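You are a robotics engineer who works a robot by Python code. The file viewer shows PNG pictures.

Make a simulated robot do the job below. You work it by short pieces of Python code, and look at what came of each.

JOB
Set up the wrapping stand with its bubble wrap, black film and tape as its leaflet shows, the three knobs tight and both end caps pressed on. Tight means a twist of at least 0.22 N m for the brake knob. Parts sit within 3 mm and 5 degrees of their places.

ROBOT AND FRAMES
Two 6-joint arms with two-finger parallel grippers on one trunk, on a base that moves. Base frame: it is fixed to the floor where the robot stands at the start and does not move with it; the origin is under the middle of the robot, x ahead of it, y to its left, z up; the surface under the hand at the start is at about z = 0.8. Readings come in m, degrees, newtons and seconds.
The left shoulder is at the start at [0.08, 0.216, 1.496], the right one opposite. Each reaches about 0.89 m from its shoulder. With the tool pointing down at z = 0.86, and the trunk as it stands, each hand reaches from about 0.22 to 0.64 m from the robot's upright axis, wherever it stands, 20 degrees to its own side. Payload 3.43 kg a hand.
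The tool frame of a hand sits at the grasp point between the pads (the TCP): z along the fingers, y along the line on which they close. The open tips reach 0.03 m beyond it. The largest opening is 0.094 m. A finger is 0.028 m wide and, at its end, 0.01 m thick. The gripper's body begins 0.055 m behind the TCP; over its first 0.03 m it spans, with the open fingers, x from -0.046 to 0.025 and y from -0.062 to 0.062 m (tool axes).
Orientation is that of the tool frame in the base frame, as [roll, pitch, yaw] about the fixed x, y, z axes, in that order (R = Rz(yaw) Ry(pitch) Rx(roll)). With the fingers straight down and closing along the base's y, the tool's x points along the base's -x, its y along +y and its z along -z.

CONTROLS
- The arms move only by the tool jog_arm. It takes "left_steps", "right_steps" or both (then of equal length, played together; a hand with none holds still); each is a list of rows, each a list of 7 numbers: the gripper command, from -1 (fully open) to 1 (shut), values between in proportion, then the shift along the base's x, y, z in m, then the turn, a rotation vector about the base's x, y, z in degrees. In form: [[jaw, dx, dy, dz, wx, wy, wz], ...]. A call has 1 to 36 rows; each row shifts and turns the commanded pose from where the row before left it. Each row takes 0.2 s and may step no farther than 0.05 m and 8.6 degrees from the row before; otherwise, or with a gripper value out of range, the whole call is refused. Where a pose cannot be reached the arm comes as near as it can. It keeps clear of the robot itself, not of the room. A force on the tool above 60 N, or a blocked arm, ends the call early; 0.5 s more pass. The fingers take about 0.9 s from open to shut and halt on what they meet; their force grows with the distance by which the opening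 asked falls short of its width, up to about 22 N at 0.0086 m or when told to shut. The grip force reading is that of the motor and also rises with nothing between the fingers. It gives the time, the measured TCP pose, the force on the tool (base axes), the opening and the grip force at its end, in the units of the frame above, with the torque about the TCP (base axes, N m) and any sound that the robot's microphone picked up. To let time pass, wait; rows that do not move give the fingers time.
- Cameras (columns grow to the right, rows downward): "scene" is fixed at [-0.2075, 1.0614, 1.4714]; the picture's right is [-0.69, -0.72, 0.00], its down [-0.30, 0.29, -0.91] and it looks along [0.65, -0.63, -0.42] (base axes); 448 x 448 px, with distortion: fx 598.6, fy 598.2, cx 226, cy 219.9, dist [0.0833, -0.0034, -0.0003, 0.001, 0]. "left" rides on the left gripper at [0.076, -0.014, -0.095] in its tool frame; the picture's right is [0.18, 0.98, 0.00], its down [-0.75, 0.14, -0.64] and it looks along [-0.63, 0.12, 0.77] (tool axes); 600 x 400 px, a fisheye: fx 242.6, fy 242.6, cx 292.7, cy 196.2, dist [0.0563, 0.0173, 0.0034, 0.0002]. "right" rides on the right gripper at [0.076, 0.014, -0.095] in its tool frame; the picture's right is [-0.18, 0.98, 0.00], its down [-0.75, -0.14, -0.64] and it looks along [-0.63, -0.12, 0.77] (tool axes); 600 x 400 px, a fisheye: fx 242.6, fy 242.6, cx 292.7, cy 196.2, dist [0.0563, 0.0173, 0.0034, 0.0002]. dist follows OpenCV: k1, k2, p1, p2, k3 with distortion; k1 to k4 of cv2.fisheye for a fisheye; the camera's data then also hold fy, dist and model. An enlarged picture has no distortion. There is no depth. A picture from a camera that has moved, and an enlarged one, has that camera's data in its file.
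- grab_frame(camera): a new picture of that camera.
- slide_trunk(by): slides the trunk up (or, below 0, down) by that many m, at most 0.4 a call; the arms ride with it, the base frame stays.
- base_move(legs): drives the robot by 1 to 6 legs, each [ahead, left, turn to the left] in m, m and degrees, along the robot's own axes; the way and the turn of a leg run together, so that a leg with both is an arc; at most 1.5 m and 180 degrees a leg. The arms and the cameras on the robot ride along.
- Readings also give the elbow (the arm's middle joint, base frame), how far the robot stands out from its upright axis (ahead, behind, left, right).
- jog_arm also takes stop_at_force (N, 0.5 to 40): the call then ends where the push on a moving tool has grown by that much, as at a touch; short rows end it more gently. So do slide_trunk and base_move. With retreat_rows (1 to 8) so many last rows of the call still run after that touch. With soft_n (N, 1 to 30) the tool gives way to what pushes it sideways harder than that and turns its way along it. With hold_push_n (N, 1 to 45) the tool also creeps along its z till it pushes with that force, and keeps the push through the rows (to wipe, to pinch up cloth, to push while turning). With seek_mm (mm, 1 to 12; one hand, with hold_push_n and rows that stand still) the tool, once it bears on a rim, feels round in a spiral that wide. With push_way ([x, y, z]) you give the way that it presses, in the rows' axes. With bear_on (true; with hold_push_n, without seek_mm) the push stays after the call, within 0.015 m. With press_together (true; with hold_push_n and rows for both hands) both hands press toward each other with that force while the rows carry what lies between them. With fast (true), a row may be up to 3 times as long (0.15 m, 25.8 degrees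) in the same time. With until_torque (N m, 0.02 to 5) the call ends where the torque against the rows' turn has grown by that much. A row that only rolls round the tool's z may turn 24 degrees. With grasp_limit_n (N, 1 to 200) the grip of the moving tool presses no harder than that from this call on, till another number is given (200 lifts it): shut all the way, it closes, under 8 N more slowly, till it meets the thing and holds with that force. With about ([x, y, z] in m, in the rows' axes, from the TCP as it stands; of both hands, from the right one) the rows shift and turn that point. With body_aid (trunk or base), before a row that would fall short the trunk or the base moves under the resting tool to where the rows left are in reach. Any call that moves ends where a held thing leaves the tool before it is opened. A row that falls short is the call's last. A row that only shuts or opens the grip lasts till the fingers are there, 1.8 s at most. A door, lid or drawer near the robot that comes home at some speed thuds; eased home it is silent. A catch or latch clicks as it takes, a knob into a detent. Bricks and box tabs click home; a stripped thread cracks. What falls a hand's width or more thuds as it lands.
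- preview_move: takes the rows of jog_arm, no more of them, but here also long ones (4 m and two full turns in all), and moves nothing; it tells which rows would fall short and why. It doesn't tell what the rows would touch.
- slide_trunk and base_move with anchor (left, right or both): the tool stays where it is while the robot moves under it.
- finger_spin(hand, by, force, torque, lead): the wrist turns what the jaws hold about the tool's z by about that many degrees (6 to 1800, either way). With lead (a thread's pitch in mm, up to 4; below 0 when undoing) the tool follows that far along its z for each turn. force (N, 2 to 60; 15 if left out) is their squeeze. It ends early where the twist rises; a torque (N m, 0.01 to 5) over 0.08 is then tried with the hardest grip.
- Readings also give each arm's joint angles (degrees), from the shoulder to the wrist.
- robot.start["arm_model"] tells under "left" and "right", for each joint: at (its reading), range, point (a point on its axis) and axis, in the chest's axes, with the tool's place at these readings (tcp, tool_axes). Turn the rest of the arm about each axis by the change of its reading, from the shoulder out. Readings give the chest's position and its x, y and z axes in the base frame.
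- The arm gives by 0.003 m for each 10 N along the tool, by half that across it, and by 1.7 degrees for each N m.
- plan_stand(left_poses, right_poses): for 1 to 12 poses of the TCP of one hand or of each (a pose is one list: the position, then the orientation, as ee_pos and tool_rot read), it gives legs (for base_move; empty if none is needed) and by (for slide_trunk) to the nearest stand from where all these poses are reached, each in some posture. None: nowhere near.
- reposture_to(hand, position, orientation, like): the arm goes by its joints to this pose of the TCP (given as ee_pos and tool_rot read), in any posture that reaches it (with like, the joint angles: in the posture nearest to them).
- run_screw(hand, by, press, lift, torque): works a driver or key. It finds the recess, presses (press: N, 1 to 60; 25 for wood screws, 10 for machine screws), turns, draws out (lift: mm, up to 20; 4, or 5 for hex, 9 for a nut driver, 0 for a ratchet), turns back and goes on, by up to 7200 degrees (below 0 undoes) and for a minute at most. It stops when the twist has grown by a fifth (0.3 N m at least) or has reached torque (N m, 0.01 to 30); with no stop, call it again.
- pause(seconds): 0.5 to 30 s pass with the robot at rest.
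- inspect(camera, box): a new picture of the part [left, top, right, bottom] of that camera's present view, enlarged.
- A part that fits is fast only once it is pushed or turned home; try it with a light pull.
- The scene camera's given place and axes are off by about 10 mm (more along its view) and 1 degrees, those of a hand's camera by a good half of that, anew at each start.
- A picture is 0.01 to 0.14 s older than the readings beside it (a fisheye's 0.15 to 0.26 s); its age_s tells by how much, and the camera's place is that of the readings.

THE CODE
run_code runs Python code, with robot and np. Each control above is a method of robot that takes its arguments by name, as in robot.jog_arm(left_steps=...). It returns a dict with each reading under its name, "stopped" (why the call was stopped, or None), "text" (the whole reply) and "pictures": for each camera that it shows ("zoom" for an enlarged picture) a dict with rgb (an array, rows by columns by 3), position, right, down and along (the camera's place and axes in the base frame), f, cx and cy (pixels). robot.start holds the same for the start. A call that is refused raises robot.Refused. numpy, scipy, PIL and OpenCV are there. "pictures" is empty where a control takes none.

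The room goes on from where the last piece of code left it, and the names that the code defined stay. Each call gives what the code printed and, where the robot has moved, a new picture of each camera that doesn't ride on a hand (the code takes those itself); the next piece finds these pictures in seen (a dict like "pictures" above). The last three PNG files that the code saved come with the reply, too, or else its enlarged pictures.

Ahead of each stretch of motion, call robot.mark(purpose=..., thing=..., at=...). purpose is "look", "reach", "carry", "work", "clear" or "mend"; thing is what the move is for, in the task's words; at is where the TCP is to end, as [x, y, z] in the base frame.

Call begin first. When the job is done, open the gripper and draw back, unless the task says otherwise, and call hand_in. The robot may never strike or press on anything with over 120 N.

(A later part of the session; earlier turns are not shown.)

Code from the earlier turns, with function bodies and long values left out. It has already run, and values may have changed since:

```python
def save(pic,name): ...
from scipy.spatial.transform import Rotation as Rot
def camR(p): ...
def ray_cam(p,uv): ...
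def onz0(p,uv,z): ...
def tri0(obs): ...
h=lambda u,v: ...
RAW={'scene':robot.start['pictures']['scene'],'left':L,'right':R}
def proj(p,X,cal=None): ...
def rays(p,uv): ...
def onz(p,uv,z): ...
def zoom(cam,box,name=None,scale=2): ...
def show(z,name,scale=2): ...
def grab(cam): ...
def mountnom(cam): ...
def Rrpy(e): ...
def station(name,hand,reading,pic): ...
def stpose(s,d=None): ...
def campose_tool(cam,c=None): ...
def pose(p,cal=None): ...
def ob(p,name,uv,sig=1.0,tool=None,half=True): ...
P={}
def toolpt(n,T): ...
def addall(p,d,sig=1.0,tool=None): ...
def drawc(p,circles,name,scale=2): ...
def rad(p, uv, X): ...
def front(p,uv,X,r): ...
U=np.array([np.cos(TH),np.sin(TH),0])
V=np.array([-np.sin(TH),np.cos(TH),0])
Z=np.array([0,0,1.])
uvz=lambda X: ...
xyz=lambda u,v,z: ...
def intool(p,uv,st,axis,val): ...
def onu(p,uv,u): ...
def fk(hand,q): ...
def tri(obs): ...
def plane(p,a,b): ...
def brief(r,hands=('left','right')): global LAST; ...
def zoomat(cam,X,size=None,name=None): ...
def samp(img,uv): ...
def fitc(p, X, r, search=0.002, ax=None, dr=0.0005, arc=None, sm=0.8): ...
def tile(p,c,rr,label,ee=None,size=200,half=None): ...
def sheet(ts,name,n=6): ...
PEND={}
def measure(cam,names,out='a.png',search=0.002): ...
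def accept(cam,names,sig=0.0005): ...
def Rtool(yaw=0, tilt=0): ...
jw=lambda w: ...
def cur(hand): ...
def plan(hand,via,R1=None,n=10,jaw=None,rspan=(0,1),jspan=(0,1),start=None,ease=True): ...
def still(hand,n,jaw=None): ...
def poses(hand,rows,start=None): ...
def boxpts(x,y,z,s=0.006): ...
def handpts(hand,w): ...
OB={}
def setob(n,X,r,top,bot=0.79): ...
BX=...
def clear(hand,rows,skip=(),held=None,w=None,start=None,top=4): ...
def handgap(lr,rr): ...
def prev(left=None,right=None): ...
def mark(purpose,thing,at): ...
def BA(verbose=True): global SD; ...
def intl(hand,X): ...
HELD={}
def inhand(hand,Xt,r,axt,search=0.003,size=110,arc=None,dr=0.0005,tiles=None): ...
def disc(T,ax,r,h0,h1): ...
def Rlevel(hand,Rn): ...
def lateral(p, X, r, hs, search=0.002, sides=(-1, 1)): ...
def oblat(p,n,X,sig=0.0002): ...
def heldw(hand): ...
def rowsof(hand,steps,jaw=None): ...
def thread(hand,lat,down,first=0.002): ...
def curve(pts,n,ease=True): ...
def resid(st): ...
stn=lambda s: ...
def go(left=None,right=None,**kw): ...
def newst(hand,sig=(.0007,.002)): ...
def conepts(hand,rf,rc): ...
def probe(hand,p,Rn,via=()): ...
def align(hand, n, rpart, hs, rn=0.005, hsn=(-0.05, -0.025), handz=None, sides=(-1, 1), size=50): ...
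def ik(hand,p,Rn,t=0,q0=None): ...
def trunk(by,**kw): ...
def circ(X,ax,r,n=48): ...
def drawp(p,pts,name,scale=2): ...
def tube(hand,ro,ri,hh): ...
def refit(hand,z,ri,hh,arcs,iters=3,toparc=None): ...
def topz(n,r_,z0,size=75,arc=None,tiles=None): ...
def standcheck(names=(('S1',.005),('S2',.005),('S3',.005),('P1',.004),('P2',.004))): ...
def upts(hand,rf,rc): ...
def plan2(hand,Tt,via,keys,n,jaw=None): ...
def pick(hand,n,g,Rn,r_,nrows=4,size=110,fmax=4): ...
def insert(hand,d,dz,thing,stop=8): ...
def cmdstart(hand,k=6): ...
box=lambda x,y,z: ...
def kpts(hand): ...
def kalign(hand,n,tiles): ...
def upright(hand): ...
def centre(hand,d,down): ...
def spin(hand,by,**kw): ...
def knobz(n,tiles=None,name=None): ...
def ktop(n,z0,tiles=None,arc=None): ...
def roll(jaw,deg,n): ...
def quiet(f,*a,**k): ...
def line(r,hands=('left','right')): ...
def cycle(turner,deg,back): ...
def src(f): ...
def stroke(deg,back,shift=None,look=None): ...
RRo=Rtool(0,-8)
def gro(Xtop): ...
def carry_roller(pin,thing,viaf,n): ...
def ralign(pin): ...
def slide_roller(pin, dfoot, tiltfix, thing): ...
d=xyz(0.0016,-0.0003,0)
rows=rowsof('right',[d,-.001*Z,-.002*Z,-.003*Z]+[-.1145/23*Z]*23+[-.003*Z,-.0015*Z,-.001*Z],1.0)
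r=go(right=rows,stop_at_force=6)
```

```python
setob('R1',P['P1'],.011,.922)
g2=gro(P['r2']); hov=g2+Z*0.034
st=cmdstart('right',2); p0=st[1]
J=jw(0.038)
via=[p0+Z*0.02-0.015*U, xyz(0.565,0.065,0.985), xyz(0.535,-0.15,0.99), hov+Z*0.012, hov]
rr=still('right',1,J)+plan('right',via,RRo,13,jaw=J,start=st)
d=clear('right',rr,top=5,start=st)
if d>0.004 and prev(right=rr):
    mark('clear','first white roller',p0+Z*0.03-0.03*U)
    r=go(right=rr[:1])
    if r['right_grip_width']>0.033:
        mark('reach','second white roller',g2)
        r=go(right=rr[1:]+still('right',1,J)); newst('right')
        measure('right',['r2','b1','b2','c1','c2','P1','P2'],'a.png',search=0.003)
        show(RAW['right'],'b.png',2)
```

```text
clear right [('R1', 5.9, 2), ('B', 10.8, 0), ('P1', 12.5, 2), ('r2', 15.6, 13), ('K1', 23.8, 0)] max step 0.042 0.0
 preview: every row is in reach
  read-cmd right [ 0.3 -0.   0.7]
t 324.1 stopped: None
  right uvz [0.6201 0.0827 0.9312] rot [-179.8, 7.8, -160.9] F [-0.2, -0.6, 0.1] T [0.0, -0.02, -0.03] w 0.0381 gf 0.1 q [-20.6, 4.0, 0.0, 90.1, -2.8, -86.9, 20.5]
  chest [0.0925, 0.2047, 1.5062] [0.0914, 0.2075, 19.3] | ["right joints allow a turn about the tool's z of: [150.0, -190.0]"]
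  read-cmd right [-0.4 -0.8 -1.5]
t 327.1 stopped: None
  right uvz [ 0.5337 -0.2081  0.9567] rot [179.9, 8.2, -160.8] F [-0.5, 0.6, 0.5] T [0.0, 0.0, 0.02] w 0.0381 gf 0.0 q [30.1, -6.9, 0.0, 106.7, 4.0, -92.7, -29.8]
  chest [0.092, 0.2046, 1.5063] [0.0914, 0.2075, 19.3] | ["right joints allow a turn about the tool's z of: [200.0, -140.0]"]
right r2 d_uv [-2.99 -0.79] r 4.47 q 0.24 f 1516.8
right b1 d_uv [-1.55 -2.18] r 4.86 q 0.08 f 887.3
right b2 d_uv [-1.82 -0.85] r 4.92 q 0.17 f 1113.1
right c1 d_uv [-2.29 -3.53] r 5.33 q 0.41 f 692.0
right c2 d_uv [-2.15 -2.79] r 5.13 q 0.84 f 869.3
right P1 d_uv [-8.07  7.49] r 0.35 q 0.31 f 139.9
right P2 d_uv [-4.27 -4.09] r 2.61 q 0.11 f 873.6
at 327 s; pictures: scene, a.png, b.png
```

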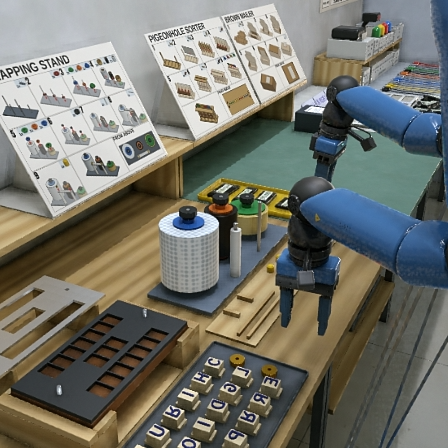

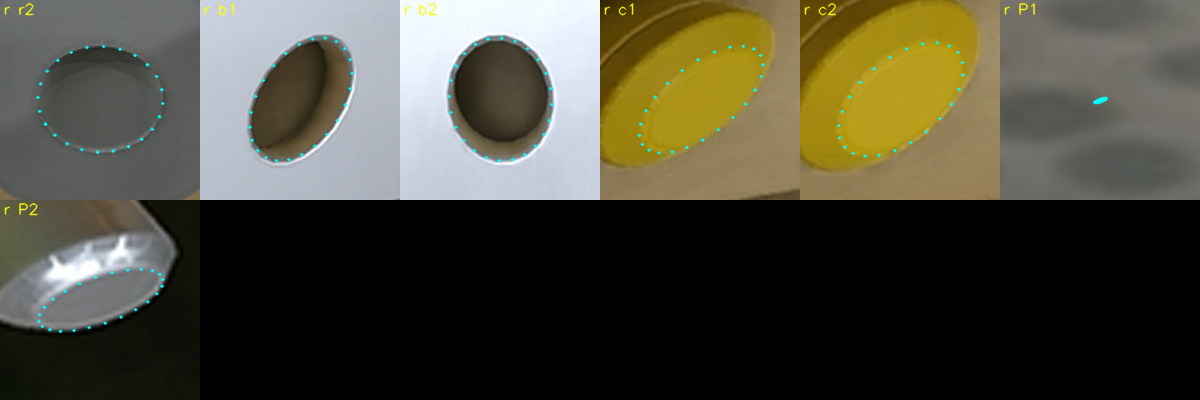

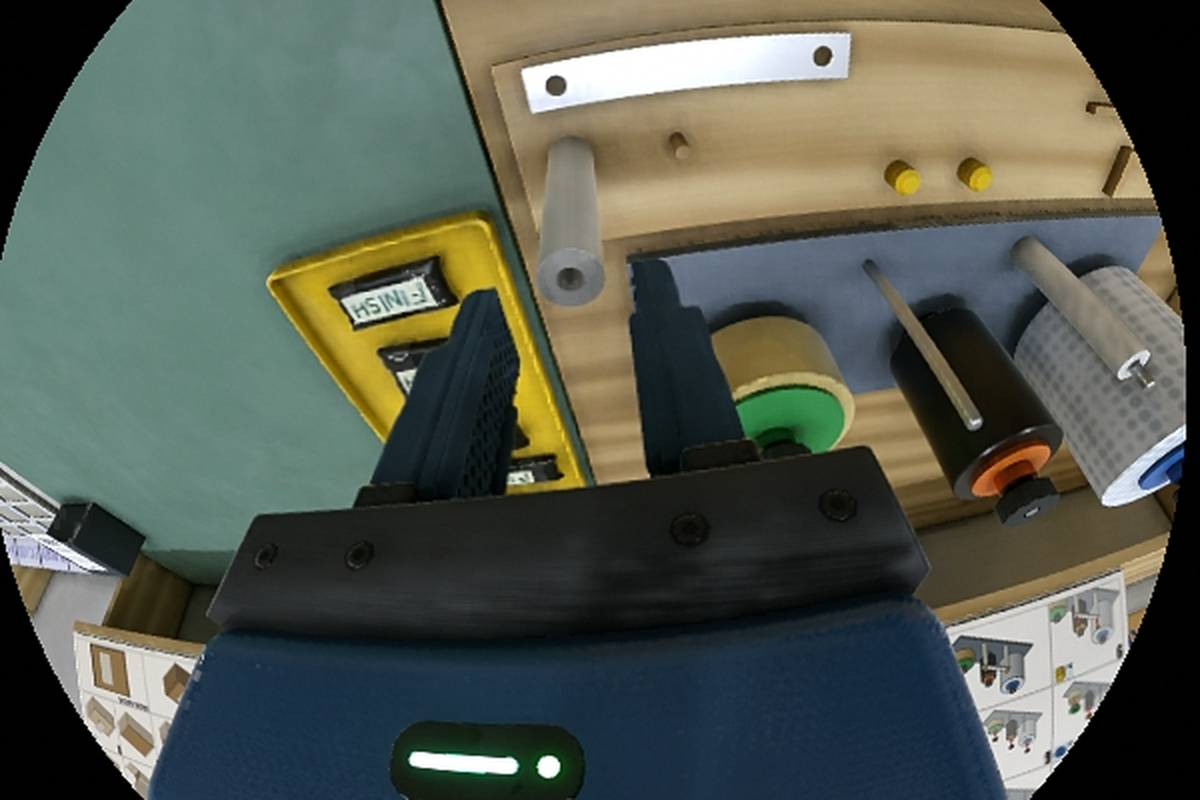

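```python
PEND.pop(('right','P1'))
old={k:P[k].copy() for k in P}
accept('right',['r2','b1','b2','P2']); accept('right',['c1','c2'],0.001); BA(False)
print({k:(uvz(P[k]-old[k])*1e3).round(2) for k in ('r2','b1','b2','P1','P2','c1','c2')}, uvz(cur('right')[1]))
measure('right',['r2','b1','b2','P2'],'c.png',search=0.002)
Xp=P['r1']*[1,1,0]+Z*.815
z=zoomat('right',Xp,60); drawp(z,[circ(Xp*[1,1,0]+Z*h_,Z,.004,16) for h_ in(.805,.815,.825,.835)],'a.png',1.5)
z=zoomat('scene',(P['bdA']+P['bdB'])/2,110); drawp(z,[np.array([P['bdA'],P['bdB']]),circ(P['c1'],Z,.0046,12)],'b.png')
```

```text
{'r2': array([-0.39,  0.04, -0.15]), 'b1': array([-0.08, -0.03, -0.13]), 'b2': array([-0.2 ,  0.13, -0.11]), 'P1': array([ 0.01, -0.02, -0.08]), 'P2': array([-0.01, -0.08, -0.11]), 'c1': array([-0.04, -0.03, -0.19]), 'c2': array([-0.03, -0.  , -0.18])} [ 0.5352 -0.2075  0.9581]
right r2 d_uv [-0.06 -0.02] r 4.55 q 0.23 f 1505.7
right b1 d_uv [-0.02 -0.08] r 4.89 q 0.08 f 893.0
right b2 d_uv [0.06 0.09] r 4.98 q 0.14 f 1110.1
right P2 d_uv [-0.19 -0.2 ] r 2.93 q 0.29 f 882.3
at 327 s; pictures: c.png, a.png, b.png
```

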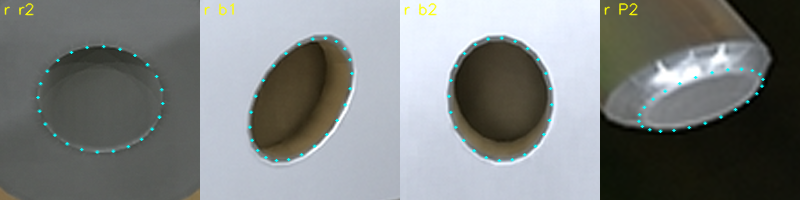

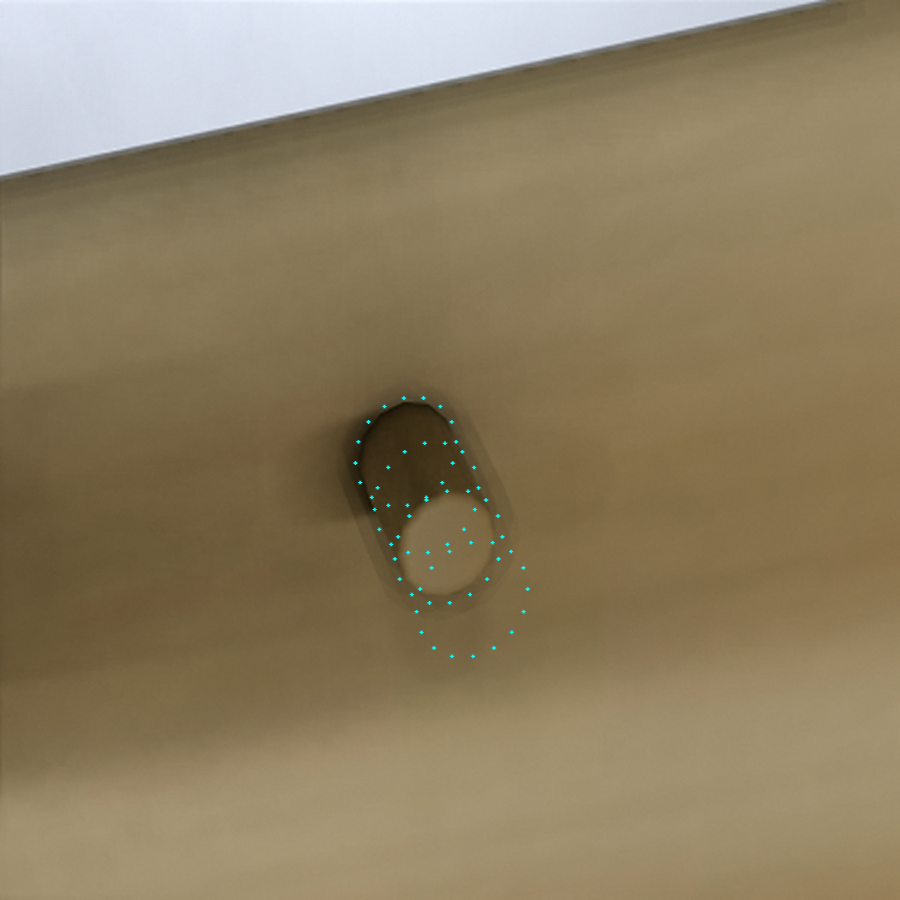

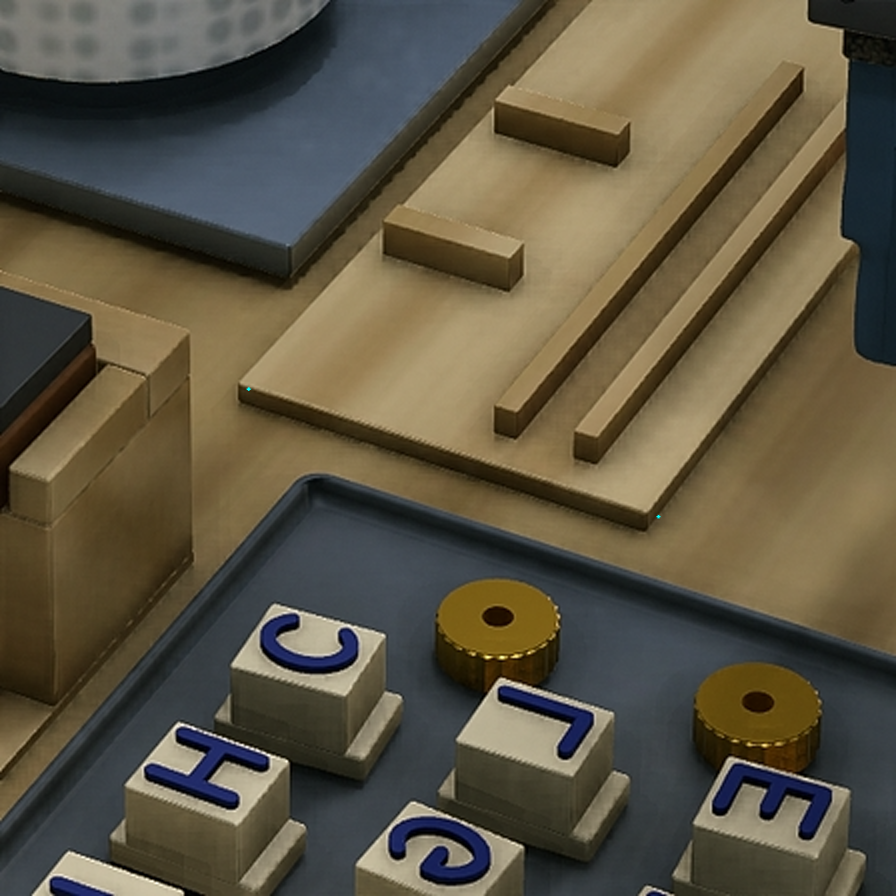

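```python
setob('peg1',P['r1'],.004,.825)
g2=gro(P['r2'])+0.001*U; rows=plan('right',[g2],RRo,4); clear('right',rows)
r=go(right=rows)
if r['stopped'] is None and np.linalg.norm(r['right_ft_force'])<3:
    r=go(right=still('right',2,1.0)); newst('right'); ts=[]
    ax=cur('right')[0].T@Z; T=inhand('right',intl('right',P['r2']),0.0046,ax,0.003,tiles=ts); HELD['right']=dict(T=T,ax=ax)
    print(' moved by',uvz(heldw('right')-P['r2'])*1e3); sheet(ts,'a.png')
    z=zoomat('right',P['r2']-0.05*Z,170); X=heldw('right'); drawp(z,[circ(X,Z,.011),circ(X-0.11*Z,Z,.011)],'b.png',1.3)
```

```text
clear right [('r2', 7.8, 1), ('peg1', 71.4, 3), ('bar', 81.9, 3), ('board', 87.7, 3)] max step 0.013 0.1
  read-cmd right [-0.4  0.8  0.7]
t 328.2 stopped: None
  right uvz [ 0.533  -0.2062  0.9252] rot [179.9, 8.1, -161.3] F [-0.1, 0.0, 0.7] T [-0.01, 0.02, 0.01] w 0.0381 gf 0.2 q [30.0, -7.1, 0.0, 101.1, 3.9, -87.0, -29.6]
  chest [0.0923, 0.2045, 1.5062] [0.0914, 0.2075, 19.3] | ["right joints allow a turn about the tool's z of: [200.0, -140.0]"]
  read-cmd right [ 0.7 -1.7 -0.2]
t 329.1 stopped: None
  right uvz [ 0.5341 -0.2086  0.9243] rot [179.9, 8.0, -161.3] F [-0.2, 0.4, -0.6] T [0.01, -0.01, 0.0] w 0.0209 gf 21.8 q [30.0, -7.1, 0.0, 101.2, 3.9, -87.1, -29.5]
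  chest [0.0922, 0.2046, 1.5062] [0.0914, 0.2075, 19.3] | ["right joints allow a turn about the tool's z of: [200.0, -140.0]"]
 inhand right [-1.36  0.04  9.98] r 4.56 q 0.14
 moved by [ 0.2071 -0.7939  0.    ]
at 329 s; pictures: scene, a.png, b.png
```

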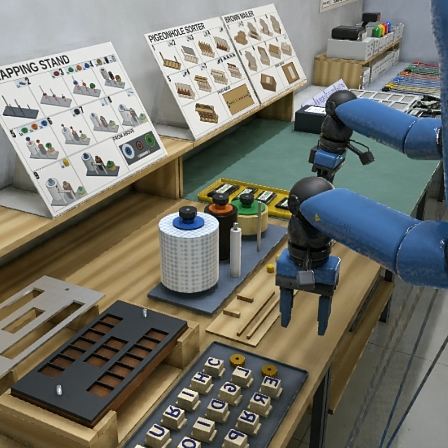

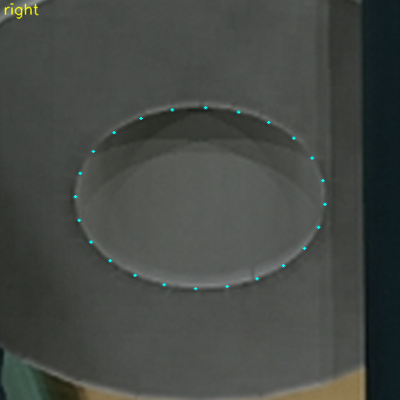

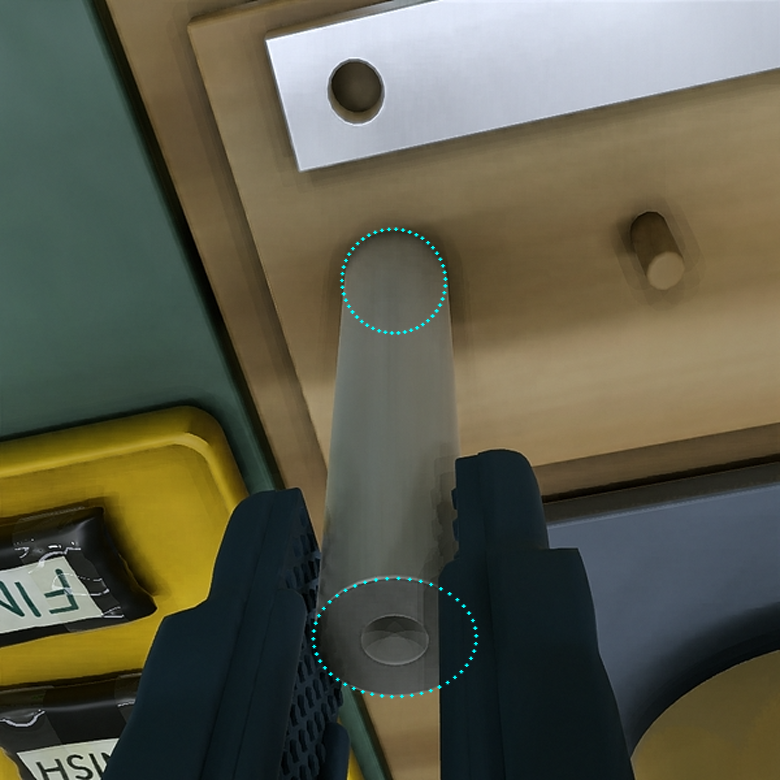

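```python
OB.pop('r2',None); setob('peg2',P['r2'],.004,.825)
H=HELD['right']; Rn=Rlevel('right',RRo); T=H['T']
top=P['P2']+Z*(0.0045+0.110); tg=top-Rn@T
st=cmdstart('right',3); p0=st[1]
lift=rowsof('right',[0.005*Z,0.011*Z,0.016*Z],1.0); p1=p0+0.032*Z
e1=tg+Z*0.012+0.0015*U
rr=lift+plan('right',[p1+Z*0.05,xyz(0.565,-0.12,1.07),e1+Z*0.003-0.02*U-0.015*V,e1],Rn,10,start=(st[0],p1),jaw=1.0,ease=False)
# taper the last rows of the sweep
a=np.array(rr[-1]); rr=rr[:-1]+[[1.0]+list(map(float,a[1:]*k)) for k in(.65,.35)]
rr+=rowsof('right',[-0.006*Z-0.001*U,-0.006*Z-0.0005*U],1.0)
d=clear('right',rr,held=tube('right',.011,.0046,.110),w=0.022,top=6,start=st,skip=('board','table','peg2'))
if d>0.004 and prev(right=rr):
    mark('carry','second white roller',tg)
    r=go(right=rr+still('right',2)); newst('right'); dR2=ralign('P2')
```

```text
clear right [('P2', 4.4, 15), ('bar', 14.5, 0), ('peg1', 37.8, 0), ('F', 45.0, 15), ('U2', 54.7, 15), ('plate', 55.9, 0)] max step 0.025 0.0
 preview: every row is in reach
  read-cmd right [-0.5 -0.7  0.4]
t 332.8 stopped: None
  right uvz [ 0.62   -0.0419  1.0616] rot [179.9, 8.0, -161.3] F [-1.2, -0.1, -1.1] T [-0.01, 0.0, 0.02] w 0.0209 gf 21.8 q [-1.5, 3.6, 0.0, 114.7, -0.3, -110.2, 1.8]
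  chest [0.0924, 0.2047, 1.5063] [0.0913, 0.2075, 19.3] | ["right joints allow a turn about the tool's z of: [170.0, -170.0]"]
 inhand right [-1.43  0.08  9.99] r 4.54 q 0.27
  scene roller foot off -0.06 r 11.01 pin off 0.27 r 3.95 -> lateral -0.72 along [-0.92 -0.39]
  hand roller foot off -0.39 r 11.03 pin off -0.84 r 3.91 -> lateral -1.0 along [-0.22 -0.98]
  scene: upper off 0.17 11.07
  hand: foot centre off [0.11 0.41 0.  ] q 0.11
  model foot->pin [ 1.    0.34 -4.6 ] seen [0.38 0.94] tilt [ 0.05 -0.02]
at 333 s; pictures: scene, a.png, b.png, c.png
```

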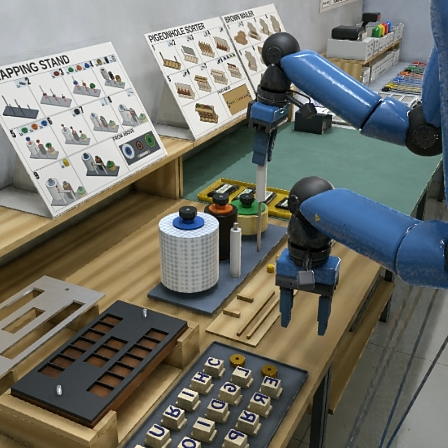

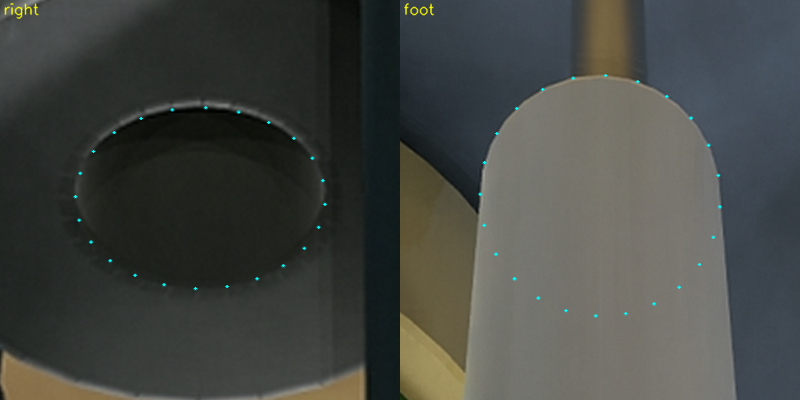

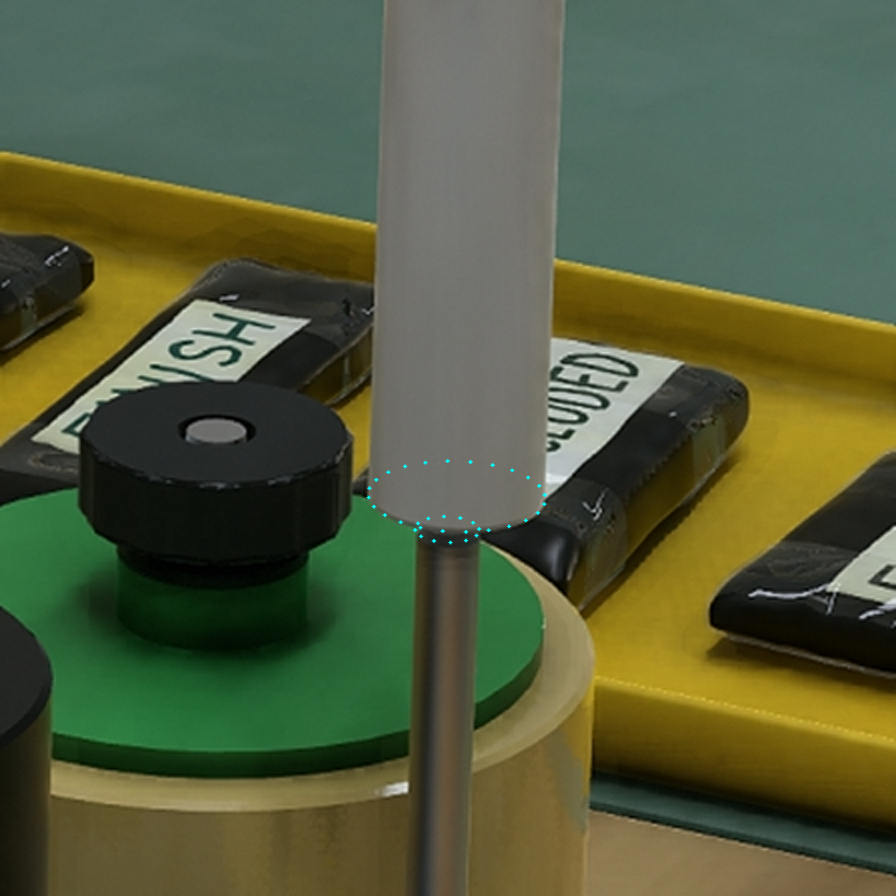

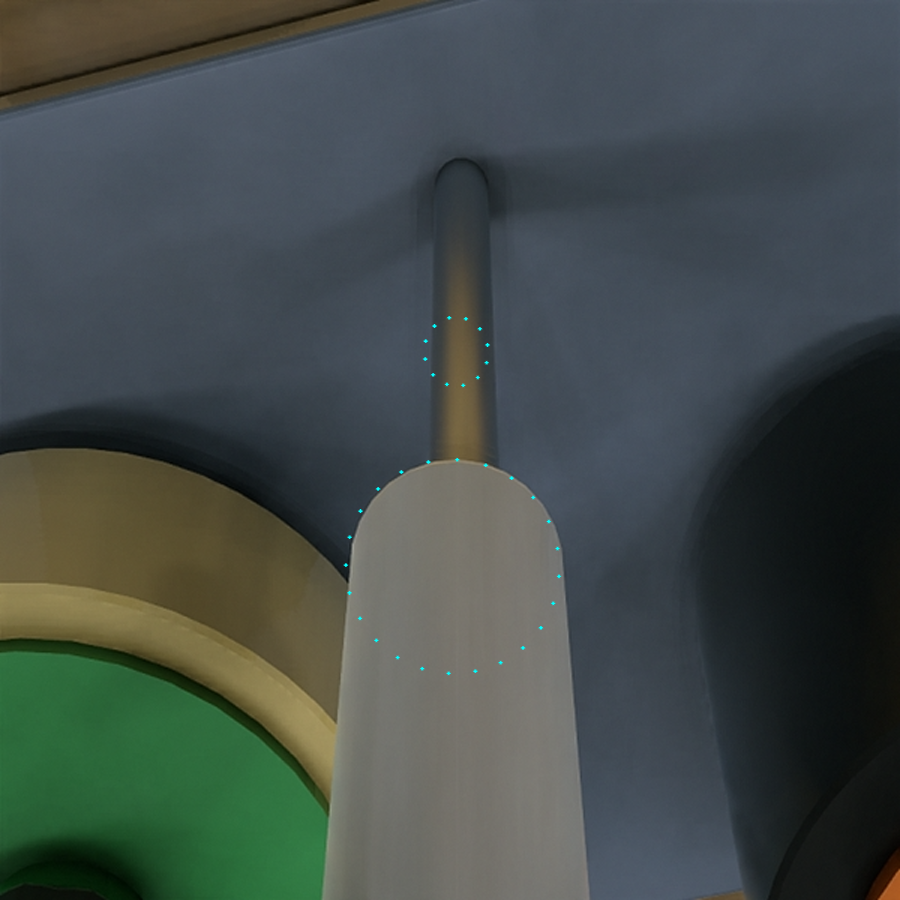

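```python
d=xyz(0.0006,0.00075,0)
rows=rowsof('right',[d*.7-.001*Z,d*.3-.002*Z,-.0025*Z,-.003*Z]+[-.1165/24*Z]*24+[-.003*Z,-.0015*Z,-.001*Z],1.0)
clear('right',rows,w=0.036,top=5,skip=('P2',))
mark('work','second white roller',cur('right')[1]+d-0.1305*Z)
r=go(right=rows,stop_at_force=6); newst('right')
print('F',uvz(np.array(r['right_ft_force'])),'foot z',heldw('right')[2]-0.11)
zoomat('scene',P['P2']-0.06*Z,130,'a.png')
```

```text
clear right [('F', 24.8, 30), ('T', 32.3, 30), ('U3', 33.5, 30), ('K2', 34.3, 30), ('U2', 35.8, 27)] max step 0.005 0.0
  read-cmd right [0. 0. 0.]
t 339.8 stopped: stopped in row 31 (right hand): the force on the tool changed by as much as was asked; the commanded pose now lies on the row's line, as far along as the tool got
  right uvz [ 0.6209 -0.0411  0.9309] rot [-180.0, 8.0, -161.3] F [0.0, 0.3, 0.9] T [0.01, 0.0, 0.02] w 0.0209 gf 21.7 q [-1.7, 0.2, 0.0, 94.8, -0.4, -87.1, 2.1]
  chest [0.0922, 0.2046, 1.5062] [0.0914, 0.2075, 19.3] | ["right joints allow a turn about the tool's z of: [170.0, -170.0]", "stopped in row 31 (right hand): the force on the tool changed by as much as was asked; the commanded pose now lies on the row's line, as far along as the tool got"]
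F [0.0977 0.2837 0.9   ] foot z 0.8106737540369943
at 340 s; pictures: scene, a.png
```

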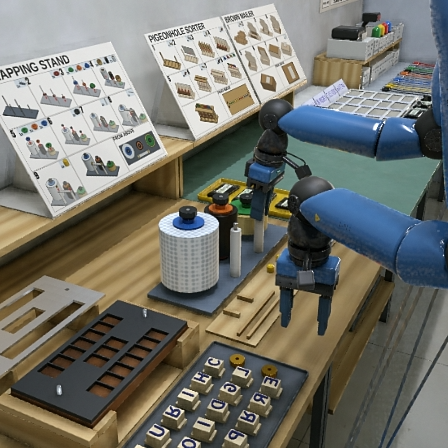

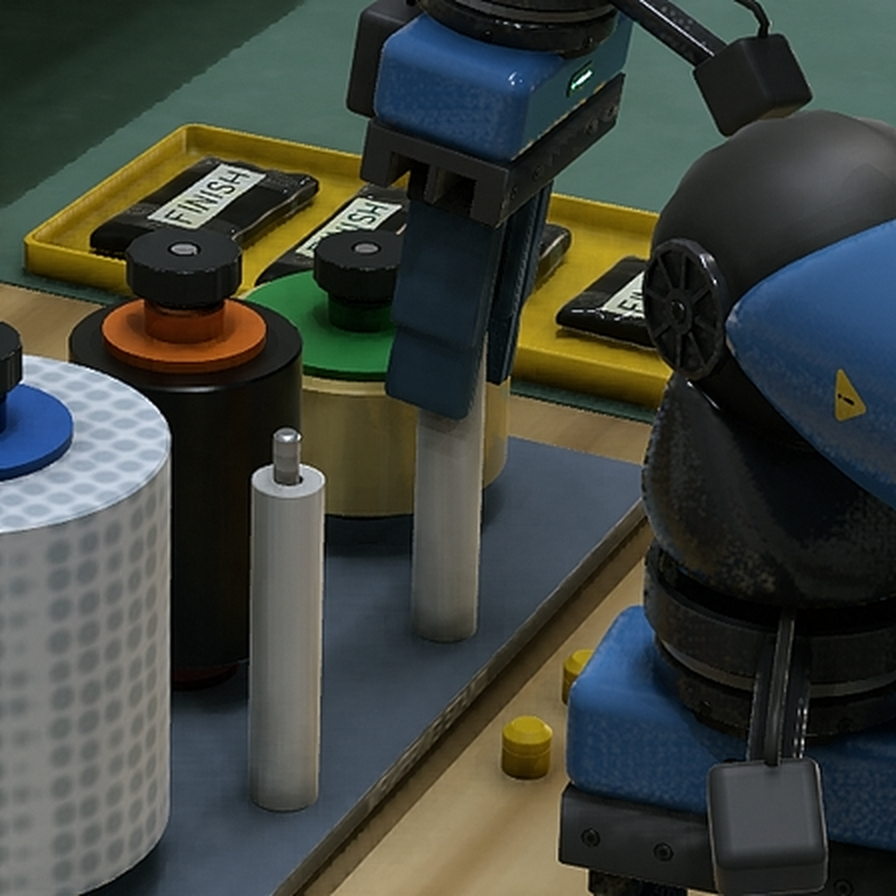

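```python
setob('R2',P['P2'],.011,.922)
def barpose():
    c=(P['b1']+P['b2'])/2; dd=uvz(P['b1']-P['b2']); return c, -np.degrees(np.arctan2(dd[0],dd[1]))
cB,aB=barpose(); print(uvz(cB),aB)
RBar=Rtool(90+aB); gBar=cB*[1,1,0]+Z*(0.805+0.0015+0.03); hov=gBar+Z*0.026
R0,p0=cur('right'); J=jw(0.036)
via=[p0+Z*0.012-0.03*U, xyz(0.54,-0.07,0.955), xyz(0.505,-0.135,0.925), hov+Z*0.02, hov]
rr=still('right',1,J)+plan('right',via,RBar,16,jaw=J,rspan=(0.15,0.97))
d=clear('right',rr,top=6)
if d>0.004 and prev(right=rr) and max(np.linalg.norm(a[4:]) for a in rr)<8.6:
    mark('clear','second white roller',p0+Z*0.015-0.04*U)
    r=go(right=rr[:1])
    if r['right_grip_width']>0.032:
        mark('reach','bar',gBar)
        r=go(right=rr[1:]+still('right',2,J)); newst('right')
        measure('right',['b1','b2','c1','c2'],'a.png',search=0.003)
        show(RAW['right'],'b.png',2)
```

```text
[ 0.4997 -0.1444  0.8105] -0.7049853970350933
 clear right [('R2', 6.4, 3), ('peg1', 8.9, 16), ('P2', 13.0, 3), ('bar', 21.5, 16), ('F', 24.3, 0), ('board', 27.5, 16)] max step 0.022 8.2
 preview: every row is in reach
  read-cmd right [ 0.   0.  -0.3]
t 340.6 stopped: None
  right uvz [ 0.6209 -0.0411  0.9306] rot [-180.0, 8.0, -161.3] F [-0.2, -0.5, -0.3] T [0.0, -0.01, 0.02] w 0.0358 gf 0.0 q [-1.7, 0.2, 0.0, 94.8, -0.4, -87.0, 2.2]
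  chest [0.0922, 0.2046, 1.5062] [0.0914, 0.2075, 19.3] | ["right joints allow a turn about the tool's z of: [170.0, -170.0]"]
  read-cmd right [ 0.1 -0.8  1.2]
t 344.3 stopped: None
  right uvz [ 0.4997 -0.1455  0.8642] rot [180.0, 0.1, -71.5] F [-0.6, 0.6, -0.5] T [0.02, 0.01, 0.01] w 0.0358 gf 0.0 q [19.4, -10.5, 0.0, 93.6, 0.1, -83.2, -108.8]
  chest [0.0921, 0.2045, 1.5063] [0.0914, 0.2075, 19.3] | ["right joints allow a turn about the tool's z of: [280.0, -60.0]"]
right b1 d_uv [-0.4   0.37] r 4.91 q 0.27 f 1576.4
right b2 d_uv [-0.81  0.14] r 5.08 q 0.21 f 1102.2
right c1 d_uv [-1.45  2.54] r 4.41 q 0.82 f 1369.6
right c2 d_uv [-1.19 -3.11] r 4.15 q 0.79 f 1432.8
at 344 s; pictures: scene, a.png, b.png
```

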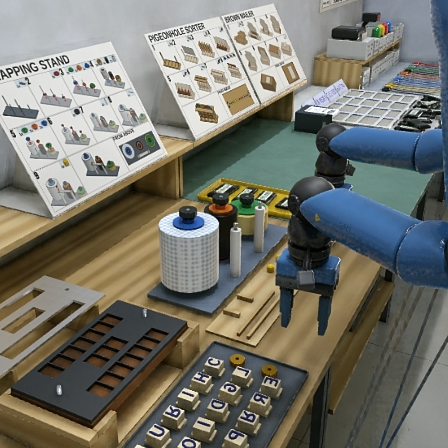

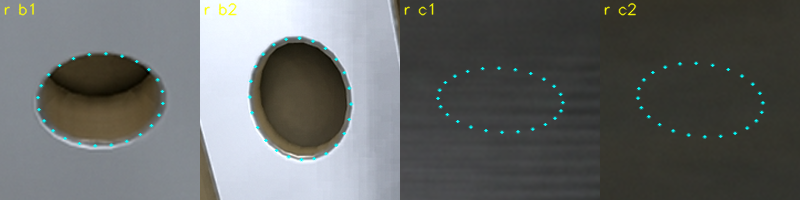

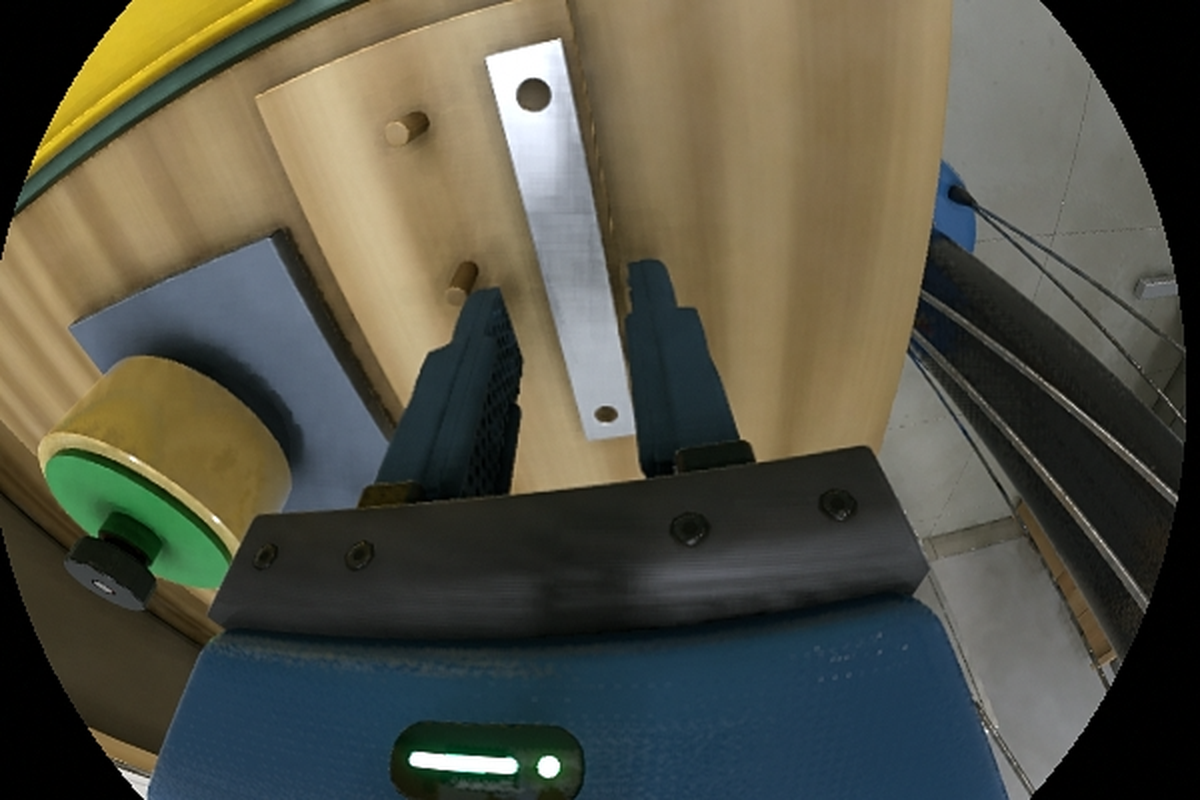

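```python
PEND.pop(('right','c1')); PEND.pop(('right','c2'))
accept('right',['b1','b2']); BA(False)
cB,aB=barpose(); print(uvz(cB),aB,uvz(cur('right')[1]),'hole pitch',np.linalg.norm(P['b1']-P['b2']),'pins',np.linalg.norm(P['P1']-P['P2']))
RBar=Rtool(90+aB); gBar=cB*[1,1,0]+Z*(0.8048+0.0014+0.03)
rows=plan('right',[gBar],RBar,4); clear('right',rows)
r=go(right=rows+still('right',1))
def barinhand(T1,T2,ax,search=0.002):
    ts=[]; a=inhand('right',T1,0.0049,ax,search,size=70,tiles=ts); b=inhand('right',T2,0.0049,ax,search,size=90,tiles=ts); return a,b,ts
if r['stopped'] is None and np.linalg.norm(r['right_ft_force'])<3:
    r=go(right=still('right',2,1.0)); newst('right')
    ax=cur('right')[0].T@Z; TB1,TB2,ts=barinhand(intl('right',P['b1']),intl('right',P['b2']),ax,0.003); HELD['right']=dict(T=(TB1+TB2)/2,ax=ax)
    print('pitch',np.linalg.norm(TB1-TB2)); sheet(ts,'a.png'); show(RAW['right'],'b.png',2)
```

```text
[ 0.4996 -0.1443  0.8106] -0.7597318101654466 [ 0.5004 -0.1451  0.8633] hole pitch 0.12379243586891148 pins 0.12386164388576727
 clear right [('board', 1.2, 3), ('peg1', 4.3, 1), ('table', 6.2, 3), ('bar', 6.4, 3)] max step 0.01 0.1
  read-cmd right [ 0.4 -1.  -0.2]
t 345.5 stopped: None
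  right uvz [ 0.4993 -0.145   0.8357] rot [180.0, 0.1, -71.6] F [0.2, -0.2, 0.7] T [0.01, -0.03, 0.04] w 0.0358 gf 0.0 q [19.3, -9.5, 0.0, 87.6, 0.1, -78.2, -108.6]
  chest [0.0922, 0.2046, 1.5063] [0.0914, 0.2075, 19.3] | ["right joints allow a turn about the tool's z of: [280.0, -60.0]"]
  read-cmd right [ 0.5 -1.  -0.4]
t 346.6 stopped: None
  right uvz [ 0.4994 -0.145   0.8355] rot [180.0, 0.1, -71.6] F [0.3, -0.7, 0.1] T [-0.05, 0.0, -0.03] w 0.0211 gf 21.6 q [19.3, -9.5, 0.0, 87.5, 0.1, -78.1, -108.6]
  chest [0.0922, 0.2046, 1.5062] [0.0914, 0.2075, 19.3] | ["right joints allow a turn about the tool's z of: [280.0, -60.0]"]
 inhand right [-64.09  -0.39  24.61] r 4.46 q 1.65
 inhand right [62.4   0.25 24.35] r 4.97 q 0.44
pitch 0.12649367803155262
at 347 s; pictures: scene, a.png, b.png
```

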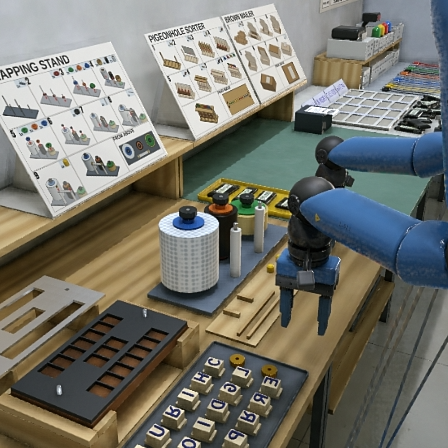

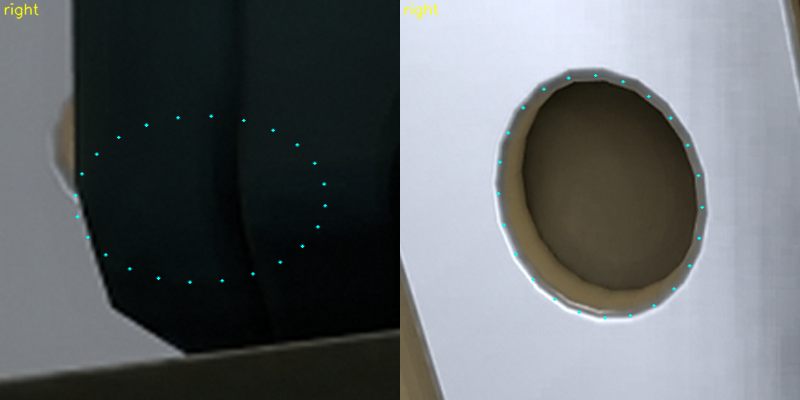

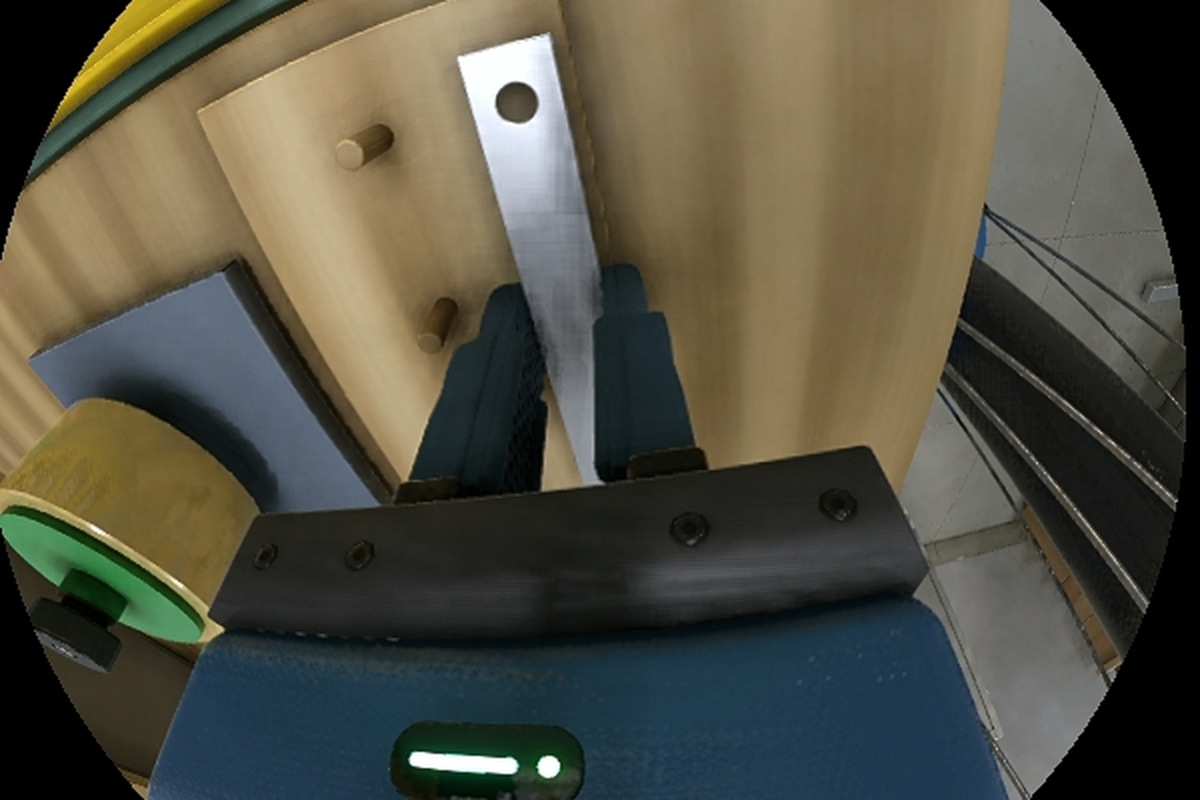

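```python
BX.pop('bar',None)
ax=HELD['right']['ax']; e=np.array([1,0.003,0]); e-=ax*(e@ax); e/=np.linalg.norm(e)
TB1=TB2-0.1238*e; HELD['right']['T']=(TB1+TB2)/2
def bpts():
    e2=np.cross(ax,e); c=HELD['right']['T']
    return np.array([c+a*e+b*e2-h_*ax for a in np.linspace(-.075,.075,31) for b in np.linspace(-.011,.011,5) for h_ in(0,.006)])
Rn=Rlevel('right',Rtool(90)); dd=Rn@(TB1-TB2); dp=P['P1']-P['P2']
da=np.arctan2(np.cross(dd[:2],dp[:2]),dd[:2]@dp[:2]); Rn=Rot.from_rotvec(Z*da).as_matrix()@Rn; print('yaw fix',np.degrees(da)); RBar2=Rn
top=(P['P1']+P['P2'])/2+Z*(0.004+0.006); tg=top-Rn@HELD['right']['T']
st=cmdstart('right',3); p0=st[1]; e1=tg+Z*0.012+0.001*U
rr=plan('right',[p0+Z*0.06,xyz(0.535,-0.07,0.99),e1+Z*0.006-0.03*U-0.02*V,e1],Rn,12,start=st,jaw=1.0)
rr+=rowsof('right',[-0.006*Z-0.0007*U,-0.006*Z-0.0003*U],1.0)
d=clear('right',rr,held=bpts(),w=0.022,top=6,start=st,skip=('board','table'))
if d>0.003 and prev(right=rr):
    mark('carry','bar',tg)
    r=go(right=rr+still('right',2)); newst('right'); ts=[]
    TB2n=inhand('right',TB2,0.0049,ax,0.002,size=90,tiles=ts)
    Rt,pt=cur('right')
    for nm,Tb_,pin in(('far',TB1,'P1'),('near',TB2,'P2')):
        X=pt+Rt@Tb_; zs=zoomat('scene',X-0.005*Z,40); drawp(zs,[circ(X,Z,.0049,16),circ(P[pin],Z,.004,12)],nm+'.png'); print(nm,'pin-hole',uvz(P[pin]-X)*1e3)
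    show(RAW['right'],'b.png',2)
```

```text
yaw fix 0.29499878053273615
 clear right [('P1', 3.9, 13), ('P2', 3.9, 13), ('peg1', 10.6, 0), ('F', 15.4, 13), ('R1', 19.2, 13), ('R2', 19.2, 13)] max step 0.038 0.1
 preview: every row is in reach
  read-cmd right [-0.1  0.2  1.3]
t 349.9 stopped: None
  right uvz [0.6228 0.0218 0.9732] rot [179.9, -0.1, -71.2] F [0.7, 0.5, -0.8] T [0.0, 0.0, -0.03] w 0.0211 gf 22.4 q [-10.8, 6.4, 0.0, 95.1, -0.2, -101.6, -79.0]
  chest [0.0924, 0.2047, 1.5063] [0.0914, 0.2075, 19.3] | ["right joints allow a turn about the tool's z of: [250.0, -90.0]"]
 inhand right [62.65  0.89 24.35] r 4.2 q 0.89
far pin-hole [  0.424   -0.2223 -11.0678]
near pin-hole [  1.3421  -0.2864 -11.5047]
at 350 s; pictures: scene, far.png, near.png, b.png
```

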